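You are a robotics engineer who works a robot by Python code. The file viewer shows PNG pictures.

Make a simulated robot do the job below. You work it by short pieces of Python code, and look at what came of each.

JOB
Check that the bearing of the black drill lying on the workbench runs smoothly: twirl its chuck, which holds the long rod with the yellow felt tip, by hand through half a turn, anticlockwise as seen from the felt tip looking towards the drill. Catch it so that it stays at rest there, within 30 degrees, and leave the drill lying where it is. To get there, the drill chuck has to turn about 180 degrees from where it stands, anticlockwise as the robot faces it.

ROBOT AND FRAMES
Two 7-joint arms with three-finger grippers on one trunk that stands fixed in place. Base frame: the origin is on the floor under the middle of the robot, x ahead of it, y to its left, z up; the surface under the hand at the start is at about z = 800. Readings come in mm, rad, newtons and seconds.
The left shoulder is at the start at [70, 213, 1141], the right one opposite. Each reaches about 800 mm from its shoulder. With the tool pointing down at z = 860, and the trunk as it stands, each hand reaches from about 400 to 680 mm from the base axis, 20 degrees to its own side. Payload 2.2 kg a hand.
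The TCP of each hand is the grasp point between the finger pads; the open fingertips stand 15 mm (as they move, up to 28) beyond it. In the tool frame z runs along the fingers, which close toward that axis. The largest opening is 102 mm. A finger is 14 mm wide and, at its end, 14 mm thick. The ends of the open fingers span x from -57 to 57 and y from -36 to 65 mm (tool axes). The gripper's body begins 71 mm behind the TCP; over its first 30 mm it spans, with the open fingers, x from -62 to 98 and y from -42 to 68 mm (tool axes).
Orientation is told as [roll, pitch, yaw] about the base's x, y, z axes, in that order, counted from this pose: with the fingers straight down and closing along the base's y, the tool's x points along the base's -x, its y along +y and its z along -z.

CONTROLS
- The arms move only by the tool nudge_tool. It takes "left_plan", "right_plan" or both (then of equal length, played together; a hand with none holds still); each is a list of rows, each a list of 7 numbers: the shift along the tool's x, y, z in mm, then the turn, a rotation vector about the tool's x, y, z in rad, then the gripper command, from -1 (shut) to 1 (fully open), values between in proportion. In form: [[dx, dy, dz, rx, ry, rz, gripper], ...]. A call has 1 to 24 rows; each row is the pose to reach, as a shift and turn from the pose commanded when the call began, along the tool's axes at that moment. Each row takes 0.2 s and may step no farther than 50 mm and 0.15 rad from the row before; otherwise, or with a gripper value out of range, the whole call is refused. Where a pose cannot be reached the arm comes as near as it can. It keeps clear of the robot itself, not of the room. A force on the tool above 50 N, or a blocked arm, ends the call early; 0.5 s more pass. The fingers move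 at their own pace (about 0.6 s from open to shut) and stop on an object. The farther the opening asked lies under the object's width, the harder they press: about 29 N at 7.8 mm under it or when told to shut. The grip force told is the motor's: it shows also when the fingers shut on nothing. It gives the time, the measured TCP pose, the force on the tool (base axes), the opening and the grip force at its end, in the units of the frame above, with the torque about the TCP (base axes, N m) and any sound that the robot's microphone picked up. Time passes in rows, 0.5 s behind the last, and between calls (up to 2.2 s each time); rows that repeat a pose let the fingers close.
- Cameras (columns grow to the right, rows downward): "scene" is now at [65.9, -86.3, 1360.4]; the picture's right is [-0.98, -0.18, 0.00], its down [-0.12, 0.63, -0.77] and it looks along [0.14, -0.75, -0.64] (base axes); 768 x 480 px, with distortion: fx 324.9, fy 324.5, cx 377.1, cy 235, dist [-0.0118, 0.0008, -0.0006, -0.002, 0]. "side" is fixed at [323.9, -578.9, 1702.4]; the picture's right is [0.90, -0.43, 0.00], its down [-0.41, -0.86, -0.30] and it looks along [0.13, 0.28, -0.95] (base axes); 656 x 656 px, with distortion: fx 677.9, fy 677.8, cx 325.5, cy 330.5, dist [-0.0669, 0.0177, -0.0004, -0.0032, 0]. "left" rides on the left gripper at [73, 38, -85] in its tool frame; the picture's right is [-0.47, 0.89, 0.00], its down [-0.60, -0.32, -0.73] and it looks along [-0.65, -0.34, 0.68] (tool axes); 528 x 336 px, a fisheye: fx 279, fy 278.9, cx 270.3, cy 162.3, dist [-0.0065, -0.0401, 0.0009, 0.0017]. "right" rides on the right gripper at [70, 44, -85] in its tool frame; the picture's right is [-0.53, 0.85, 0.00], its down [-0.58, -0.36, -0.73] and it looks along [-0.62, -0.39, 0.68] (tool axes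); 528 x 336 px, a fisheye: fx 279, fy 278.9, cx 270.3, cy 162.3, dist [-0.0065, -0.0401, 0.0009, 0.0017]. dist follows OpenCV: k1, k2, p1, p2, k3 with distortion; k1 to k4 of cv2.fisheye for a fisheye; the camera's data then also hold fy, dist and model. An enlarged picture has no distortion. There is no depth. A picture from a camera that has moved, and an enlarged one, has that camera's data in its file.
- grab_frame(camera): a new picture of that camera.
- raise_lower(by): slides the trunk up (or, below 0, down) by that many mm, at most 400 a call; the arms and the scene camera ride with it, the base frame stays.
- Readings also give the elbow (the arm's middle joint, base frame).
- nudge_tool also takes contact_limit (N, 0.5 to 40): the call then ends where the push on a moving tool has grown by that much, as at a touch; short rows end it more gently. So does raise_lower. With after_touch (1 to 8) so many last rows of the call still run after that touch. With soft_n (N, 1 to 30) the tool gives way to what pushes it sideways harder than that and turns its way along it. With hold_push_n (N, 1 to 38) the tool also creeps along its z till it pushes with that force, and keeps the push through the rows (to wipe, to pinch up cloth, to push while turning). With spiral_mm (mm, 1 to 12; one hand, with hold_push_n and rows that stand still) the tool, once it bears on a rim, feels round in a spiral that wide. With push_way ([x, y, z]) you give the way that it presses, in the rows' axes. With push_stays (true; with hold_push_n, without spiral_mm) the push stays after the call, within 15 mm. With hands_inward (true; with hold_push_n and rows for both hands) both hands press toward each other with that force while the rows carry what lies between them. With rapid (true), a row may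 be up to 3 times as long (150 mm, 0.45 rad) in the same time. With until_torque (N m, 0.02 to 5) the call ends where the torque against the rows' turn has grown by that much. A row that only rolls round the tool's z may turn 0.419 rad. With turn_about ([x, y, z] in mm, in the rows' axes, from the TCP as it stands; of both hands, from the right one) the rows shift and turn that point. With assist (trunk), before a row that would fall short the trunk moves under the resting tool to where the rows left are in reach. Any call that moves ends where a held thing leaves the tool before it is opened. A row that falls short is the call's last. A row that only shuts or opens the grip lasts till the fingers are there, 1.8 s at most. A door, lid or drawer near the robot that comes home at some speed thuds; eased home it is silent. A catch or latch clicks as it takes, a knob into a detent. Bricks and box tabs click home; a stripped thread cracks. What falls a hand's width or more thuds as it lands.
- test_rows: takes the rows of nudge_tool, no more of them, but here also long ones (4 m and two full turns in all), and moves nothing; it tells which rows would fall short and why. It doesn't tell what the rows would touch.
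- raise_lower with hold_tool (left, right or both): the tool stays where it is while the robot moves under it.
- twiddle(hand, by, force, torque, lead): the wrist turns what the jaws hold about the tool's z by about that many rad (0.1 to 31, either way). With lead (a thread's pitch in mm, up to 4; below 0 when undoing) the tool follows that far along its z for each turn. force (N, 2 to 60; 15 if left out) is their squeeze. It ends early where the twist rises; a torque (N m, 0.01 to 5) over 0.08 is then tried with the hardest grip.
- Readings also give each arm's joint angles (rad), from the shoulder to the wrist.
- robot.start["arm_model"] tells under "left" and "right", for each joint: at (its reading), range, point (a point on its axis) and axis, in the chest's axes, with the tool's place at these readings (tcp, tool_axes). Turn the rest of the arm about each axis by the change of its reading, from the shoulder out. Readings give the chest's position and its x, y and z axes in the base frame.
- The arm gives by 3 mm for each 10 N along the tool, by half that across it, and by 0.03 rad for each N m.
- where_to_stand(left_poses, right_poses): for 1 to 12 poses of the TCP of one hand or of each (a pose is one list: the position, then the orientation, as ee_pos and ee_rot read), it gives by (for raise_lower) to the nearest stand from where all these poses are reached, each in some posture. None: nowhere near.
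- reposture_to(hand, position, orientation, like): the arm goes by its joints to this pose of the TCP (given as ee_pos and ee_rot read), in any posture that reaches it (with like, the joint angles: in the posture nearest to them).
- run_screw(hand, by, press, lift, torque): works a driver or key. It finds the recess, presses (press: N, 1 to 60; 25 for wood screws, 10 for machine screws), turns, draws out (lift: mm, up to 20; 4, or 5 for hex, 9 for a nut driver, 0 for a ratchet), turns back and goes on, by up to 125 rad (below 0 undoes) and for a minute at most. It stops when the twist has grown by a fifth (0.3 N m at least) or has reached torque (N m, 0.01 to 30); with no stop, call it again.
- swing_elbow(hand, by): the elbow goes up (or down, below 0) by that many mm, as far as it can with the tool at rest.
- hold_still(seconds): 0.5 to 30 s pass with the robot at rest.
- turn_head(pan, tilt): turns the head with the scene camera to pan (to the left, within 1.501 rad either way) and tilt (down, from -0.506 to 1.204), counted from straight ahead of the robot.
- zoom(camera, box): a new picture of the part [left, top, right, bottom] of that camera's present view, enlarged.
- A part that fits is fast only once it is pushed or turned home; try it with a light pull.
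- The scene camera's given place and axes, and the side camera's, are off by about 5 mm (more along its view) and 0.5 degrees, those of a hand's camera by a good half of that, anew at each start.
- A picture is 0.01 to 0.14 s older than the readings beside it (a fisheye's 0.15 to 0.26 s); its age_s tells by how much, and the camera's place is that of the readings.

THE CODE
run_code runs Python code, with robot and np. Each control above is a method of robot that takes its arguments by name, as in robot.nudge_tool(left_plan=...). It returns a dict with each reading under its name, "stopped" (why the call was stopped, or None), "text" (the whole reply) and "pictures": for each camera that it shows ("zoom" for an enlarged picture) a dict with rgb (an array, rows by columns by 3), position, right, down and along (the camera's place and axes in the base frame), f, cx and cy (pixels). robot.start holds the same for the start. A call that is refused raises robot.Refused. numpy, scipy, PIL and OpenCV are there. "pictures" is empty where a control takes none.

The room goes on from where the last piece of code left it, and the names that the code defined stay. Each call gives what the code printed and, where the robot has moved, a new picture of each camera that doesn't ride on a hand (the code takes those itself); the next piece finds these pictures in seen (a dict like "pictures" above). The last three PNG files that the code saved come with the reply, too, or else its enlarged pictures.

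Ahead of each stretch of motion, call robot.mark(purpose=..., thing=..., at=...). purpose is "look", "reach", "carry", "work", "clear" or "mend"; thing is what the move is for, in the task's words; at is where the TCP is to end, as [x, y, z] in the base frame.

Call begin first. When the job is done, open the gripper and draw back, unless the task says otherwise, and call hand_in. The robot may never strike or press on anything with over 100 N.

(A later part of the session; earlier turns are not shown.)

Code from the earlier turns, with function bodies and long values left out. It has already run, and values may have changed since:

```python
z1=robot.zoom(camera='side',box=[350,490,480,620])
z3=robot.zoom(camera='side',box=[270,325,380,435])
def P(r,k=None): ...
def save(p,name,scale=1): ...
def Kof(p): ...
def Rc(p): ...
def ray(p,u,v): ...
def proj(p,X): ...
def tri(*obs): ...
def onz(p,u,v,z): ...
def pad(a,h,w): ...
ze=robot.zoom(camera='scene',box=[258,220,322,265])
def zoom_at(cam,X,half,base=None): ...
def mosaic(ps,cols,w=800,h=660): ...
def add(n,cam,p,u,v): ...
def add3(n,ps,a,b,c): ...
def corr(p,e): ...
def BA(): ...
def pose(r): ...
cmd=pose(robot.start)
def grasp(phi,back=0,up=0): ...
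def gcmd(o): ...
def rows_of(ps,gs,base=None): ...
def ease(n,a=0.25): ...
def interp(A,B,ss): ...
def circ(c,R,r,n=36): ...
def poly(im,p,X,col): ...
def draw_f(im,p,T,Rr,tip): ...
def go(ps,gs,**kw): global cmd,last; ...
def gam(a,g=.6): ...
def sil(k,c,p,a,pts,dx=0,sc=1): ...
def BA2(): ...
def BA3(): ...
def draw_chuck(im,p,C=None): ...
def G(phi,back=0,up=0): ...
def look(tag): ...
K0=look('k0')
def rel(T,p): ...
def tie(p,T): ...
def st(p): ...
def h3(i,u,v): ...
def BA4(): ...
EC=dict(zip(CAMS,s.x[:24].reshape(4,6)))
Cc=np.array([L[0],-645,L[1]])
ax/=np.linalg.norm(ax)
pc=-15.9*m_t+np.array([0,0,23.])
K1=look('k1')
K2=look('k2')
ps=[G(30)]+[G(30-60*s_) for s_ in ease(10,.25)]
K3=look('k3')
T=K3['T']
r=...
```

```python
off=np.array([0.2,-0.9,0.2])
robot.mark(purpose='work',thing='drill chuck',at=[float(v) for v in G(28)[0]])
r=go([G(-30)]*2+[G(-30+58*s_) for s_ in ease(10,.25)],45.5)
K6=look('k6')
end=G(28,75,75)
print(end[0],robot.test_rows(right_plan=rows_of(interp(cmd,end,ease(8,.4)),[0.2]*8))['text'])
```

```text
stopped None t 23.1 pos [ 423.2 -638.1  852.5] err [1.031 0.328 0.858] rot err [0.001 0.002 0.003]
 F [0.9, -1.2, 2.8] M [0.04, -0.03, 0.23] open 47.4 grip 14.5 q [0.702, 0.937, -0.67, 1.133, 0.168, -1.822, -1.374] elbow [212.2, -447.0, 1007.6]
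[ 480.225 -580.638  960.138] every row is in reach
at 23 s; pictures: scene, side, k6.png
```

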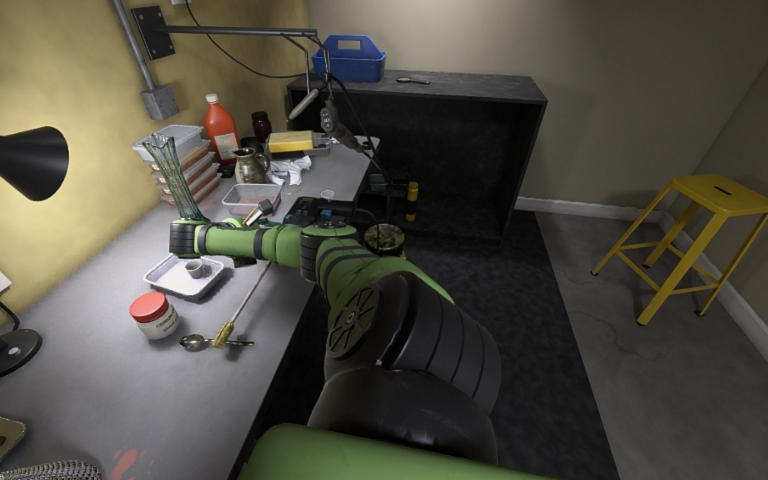

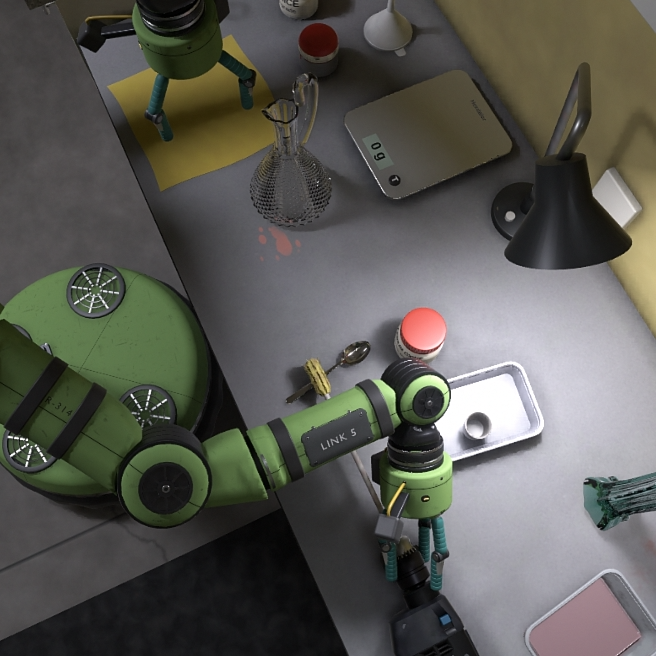

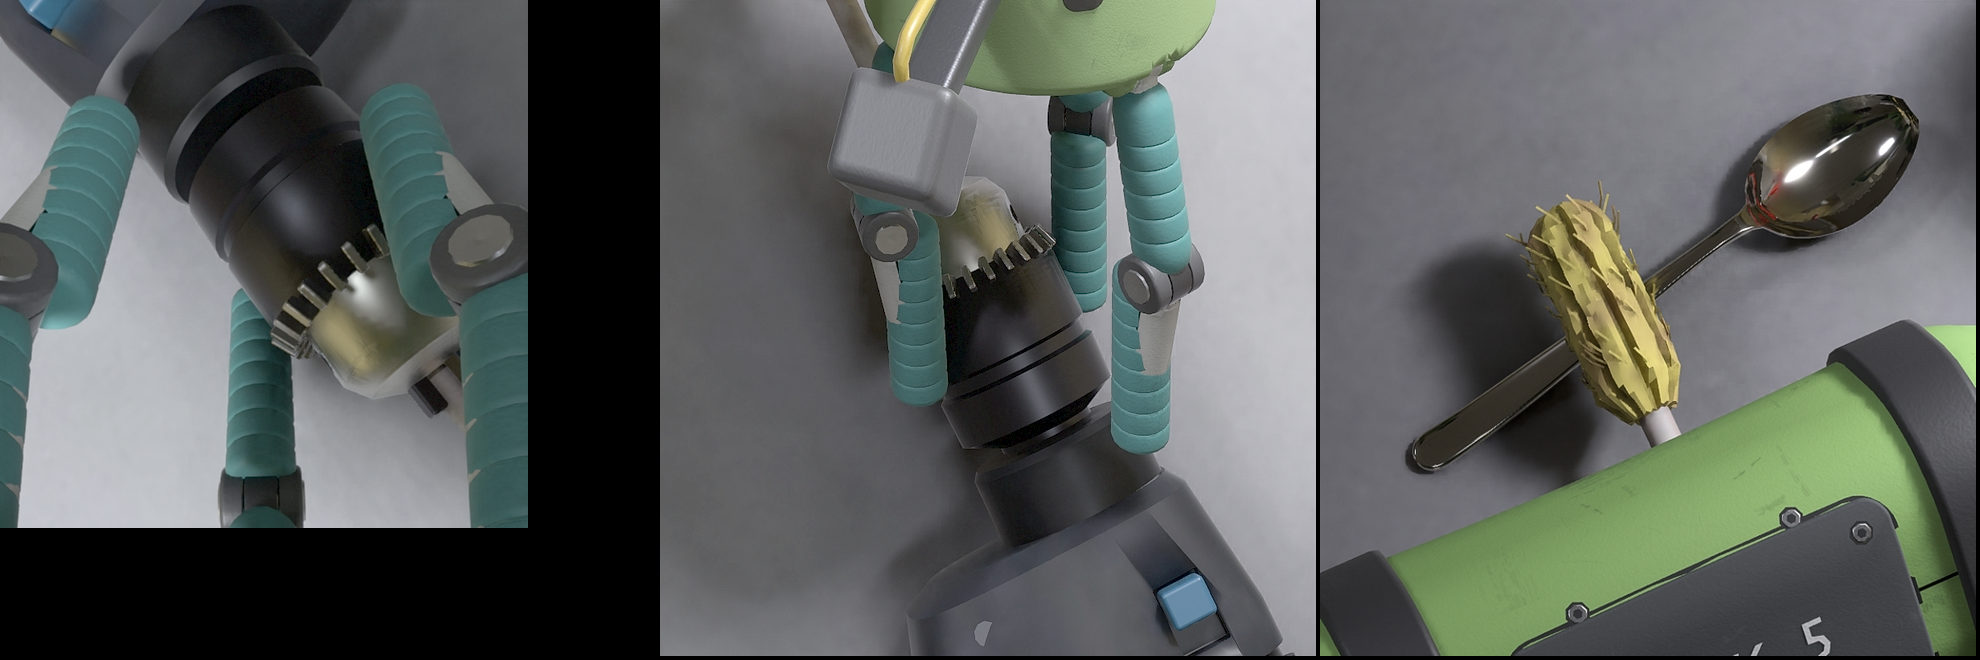

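```python
B=[G(28)[0],G(28,15,35)[0],G(28,35,70)[0],np.array([410.,-560,975])]
def bez(t): return (1-t)**3*B[0]+3*t*(1-t)**2*B[1]+3*t*t*(1-t)*B[2]+t**3*B[3]
def away(t): return bez(t),G(28-15*max(0,(t-.3)/.7)**1.5)[1]
def clear(T,Rr):
    out=[];zz=[]
    for a in (90,-30,210):
        d=np.array([np.cos(np.radians(a)),np.sin(np.radians(a)),0])
        Q=np.array([T[0]+T[1]@(d*Rr+[0,0,z]) for z in np.linspace(-20,23,20)])
        out.append(np.linalg.norm(np.cross(Q-Cc-off,ax),axis=1).min()-27.5)
    return min(out)
print([round(clear(away(t),36.1),1) for t in np.linspace(0,1,21)])
ss=ease(9,.4);ps=[G(28)]+[away(t) for t in ss];gs=[58]+[58 if t<.65 else 102 for t in ss]
tr=robot.test_rows(right_plan=rows_of(ps,[gcmd(g) for g in gs]))['text'];print(tr,[(p-213.5*R[:,2]).round() for p,R in ps])
if 'every row' in tr and min(clear(away(t),36.1) for t in np.linspace(0,1,41))>3:
    robot.mark(purpose='clear',thing='drill chuck',at=[float(v) for v in B[3]])
    r=go(ps,gs)
    e1=P(robot.zoom(camera='side',box=[350,490,480,620]));e3=P(robot.zoom(camera='side',box=[270,325,380,435]))
    save(mosaic([gam(P(z1)),gam(e1),P(z3),e3],2,660,660),'end.png')
```

```text
[np.float64(3.8), np.float64(4.2), np.float64(5.9), np.float64(8.6), np.float64(12.2), np.float64(16.4), np.float64(20.8), np.float64(25.6), np.float64(30.6), np.float64(35.7), np.float64(40.7), np.float64(45.7), np.float64(50.6), np.float64(55.3), np.float64(59.9), np.float64(64.4), np.float64(68.9), np.float64(73.4), np.float64(77.9), np.float64(82.7), np.float64(87.7)]
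every row is in reach [array([ 487., -475.,  972.]), array([ 489., -474.,  975.]), array([ 494., -471.,  984.]), array([ 501., -465., 1000.]), array([ 506., -456., 1023.]), array([ 501., -443., 1049.]), array([ 484., -426., 1074.]), array([ 463., -411., 1093.]), array([ 447., -400., 1104.]), array([ 441., -396., 1108.])]
stopped None t 26.3 pos [ 410.3 -558.7  974. ] err [ 0.3  1.3 -1. ] rot err [-0.004 -0.002 -0.   ]
 F [0.3, 0.1, -0.7] M [0.0, 0.01, -0.02] open 99.4 grip 0.0 q [1.484, 1.288, -1.576, 1.759, 0.773, -2.012, -0.824] elbow [182.4, -495.6, 1131.1]
at 26 s; pictures: scene, side, end.png
```

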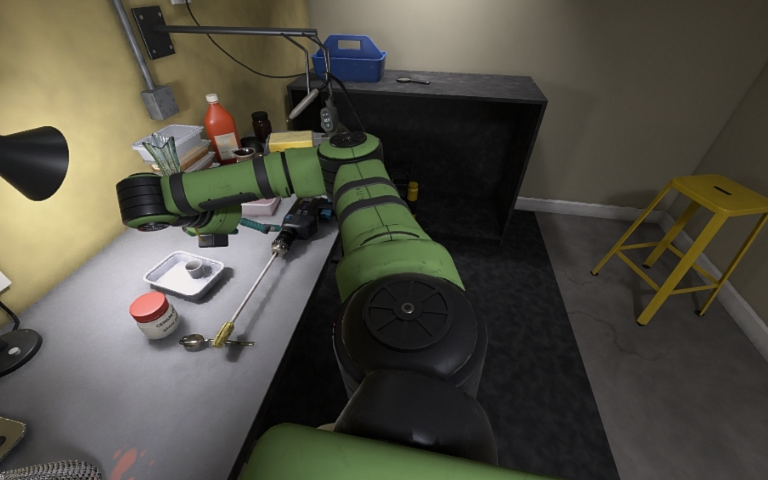

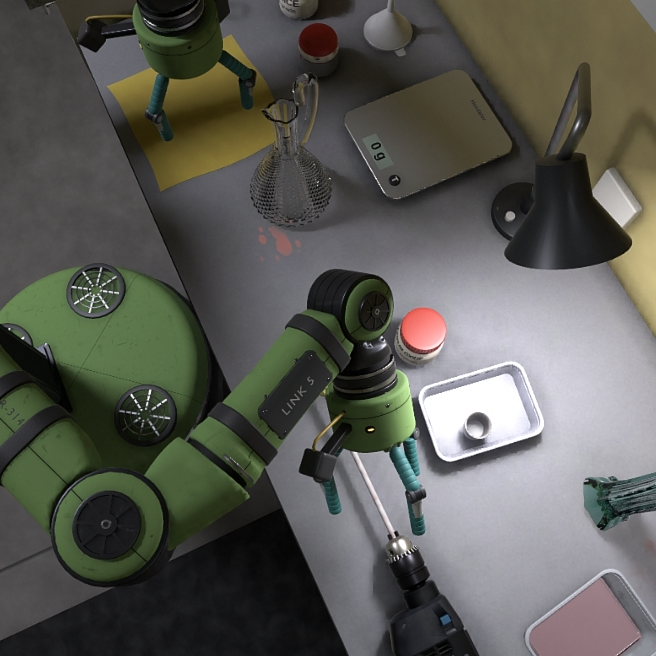

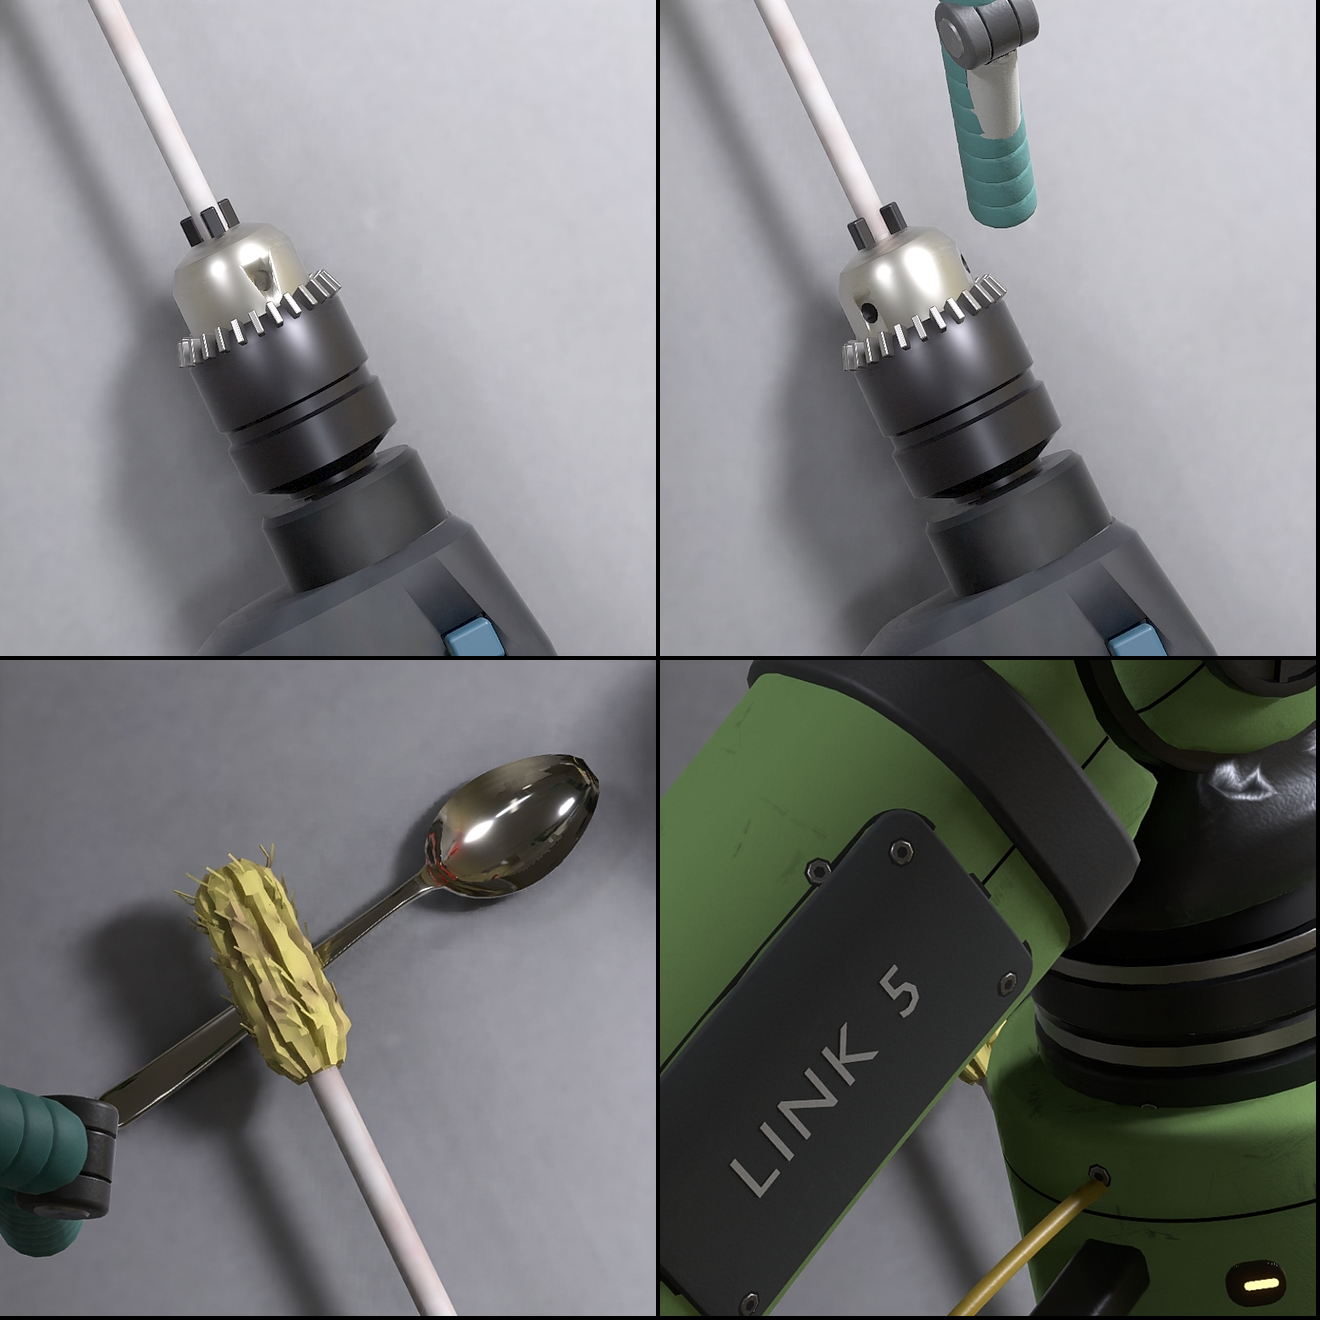

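```python
def hole(p,u,v):
    o,d=ray(corr(p,EC['side']),u,v);t=np.linspace(800,900,5001);Q=o+np.outer(t,d)-Cc
    i=np.argmax(np.linalg.norm(np.cross(Q,ax),axis=1)<16.3);return np.degrees(np.arctan2(Q[i,0],Q[i,2]))
a0=hole(P(z1),262,280);a1=hole(e1,210-4,313-4);print(a0,a1,'turn',a1-a0+240)
e4=P(robot.zoom(camera='side',box=[350,490,480,620]));e5=P(robot.zoom(camera='scene',box=[258,220,322,265]))
save(mosaic([gam(e1),gam(e4),P(ze),e5],2,770,660),'end2.png')
```

```text
13.521211570884171 -45.28484334822691 turn 181.1939450808889
at 26 s; pictures: end2.png
```

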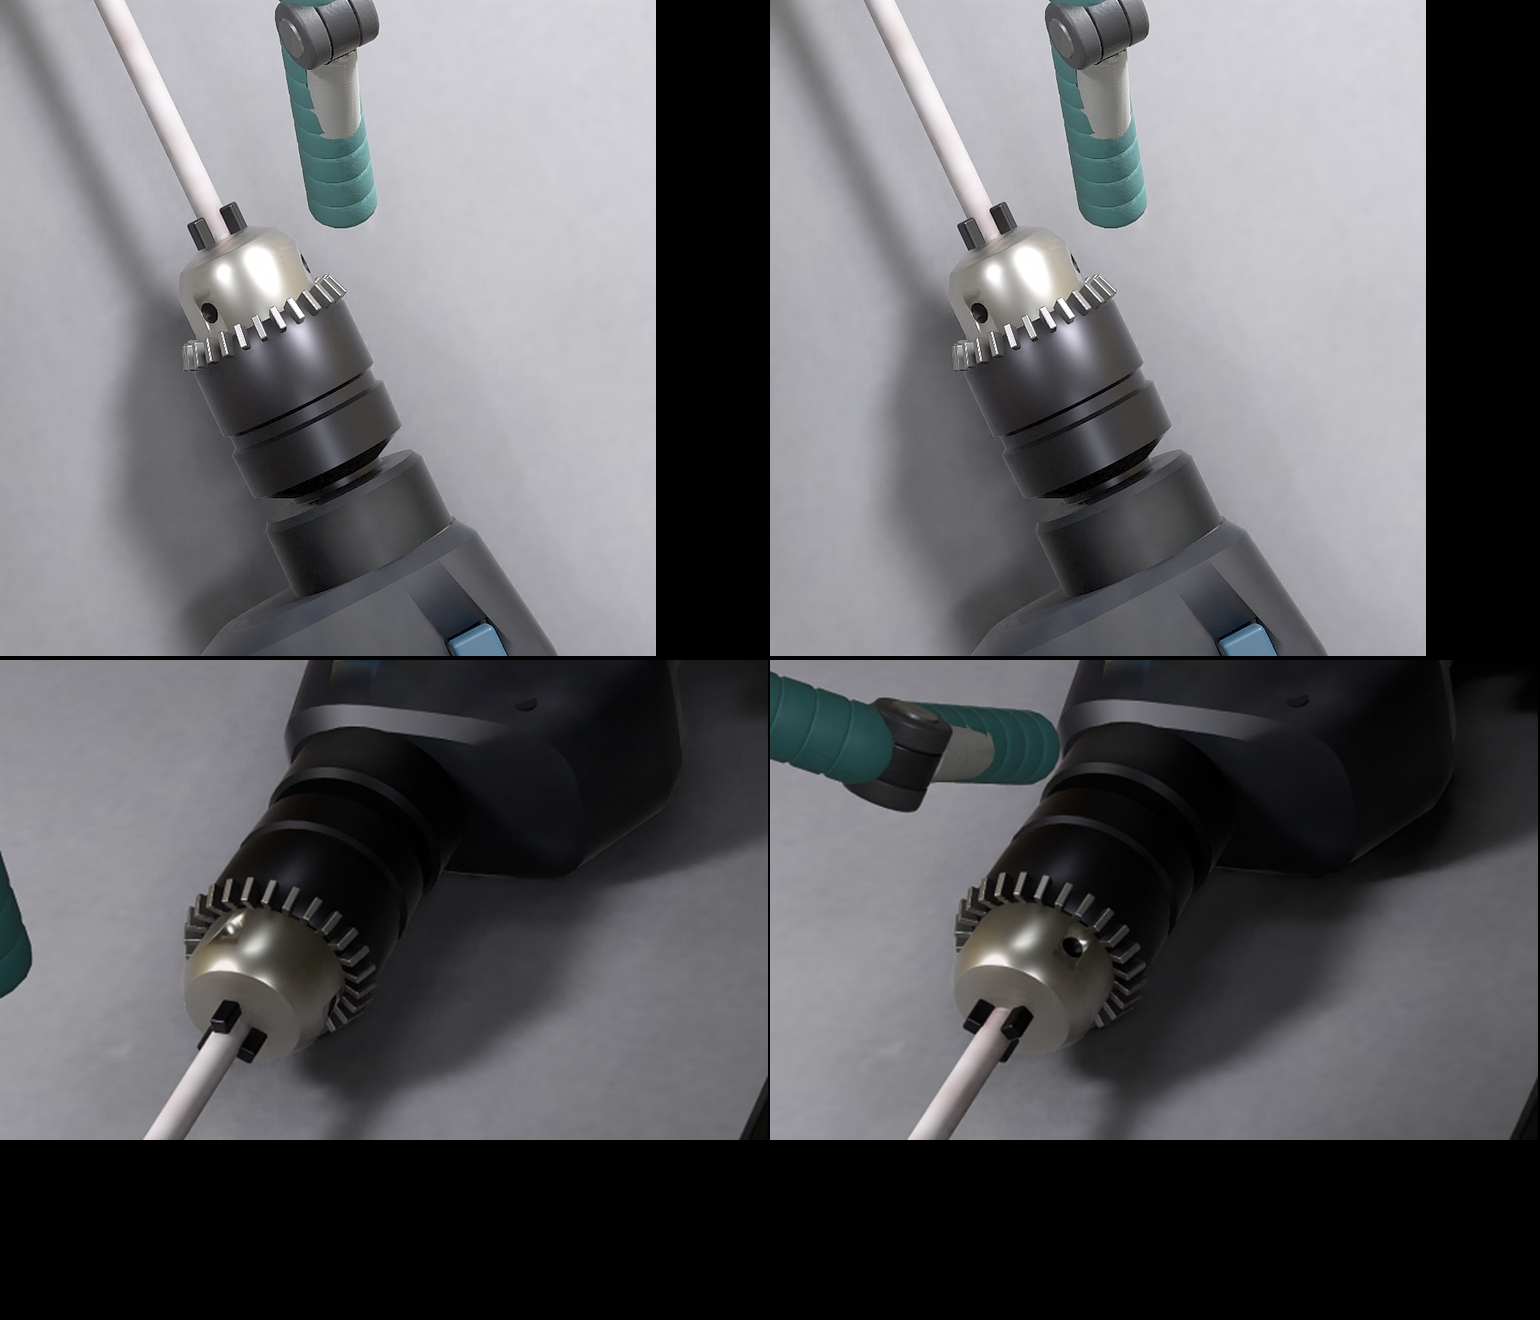

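Request:
hand_in()

```text
Handed in.
```

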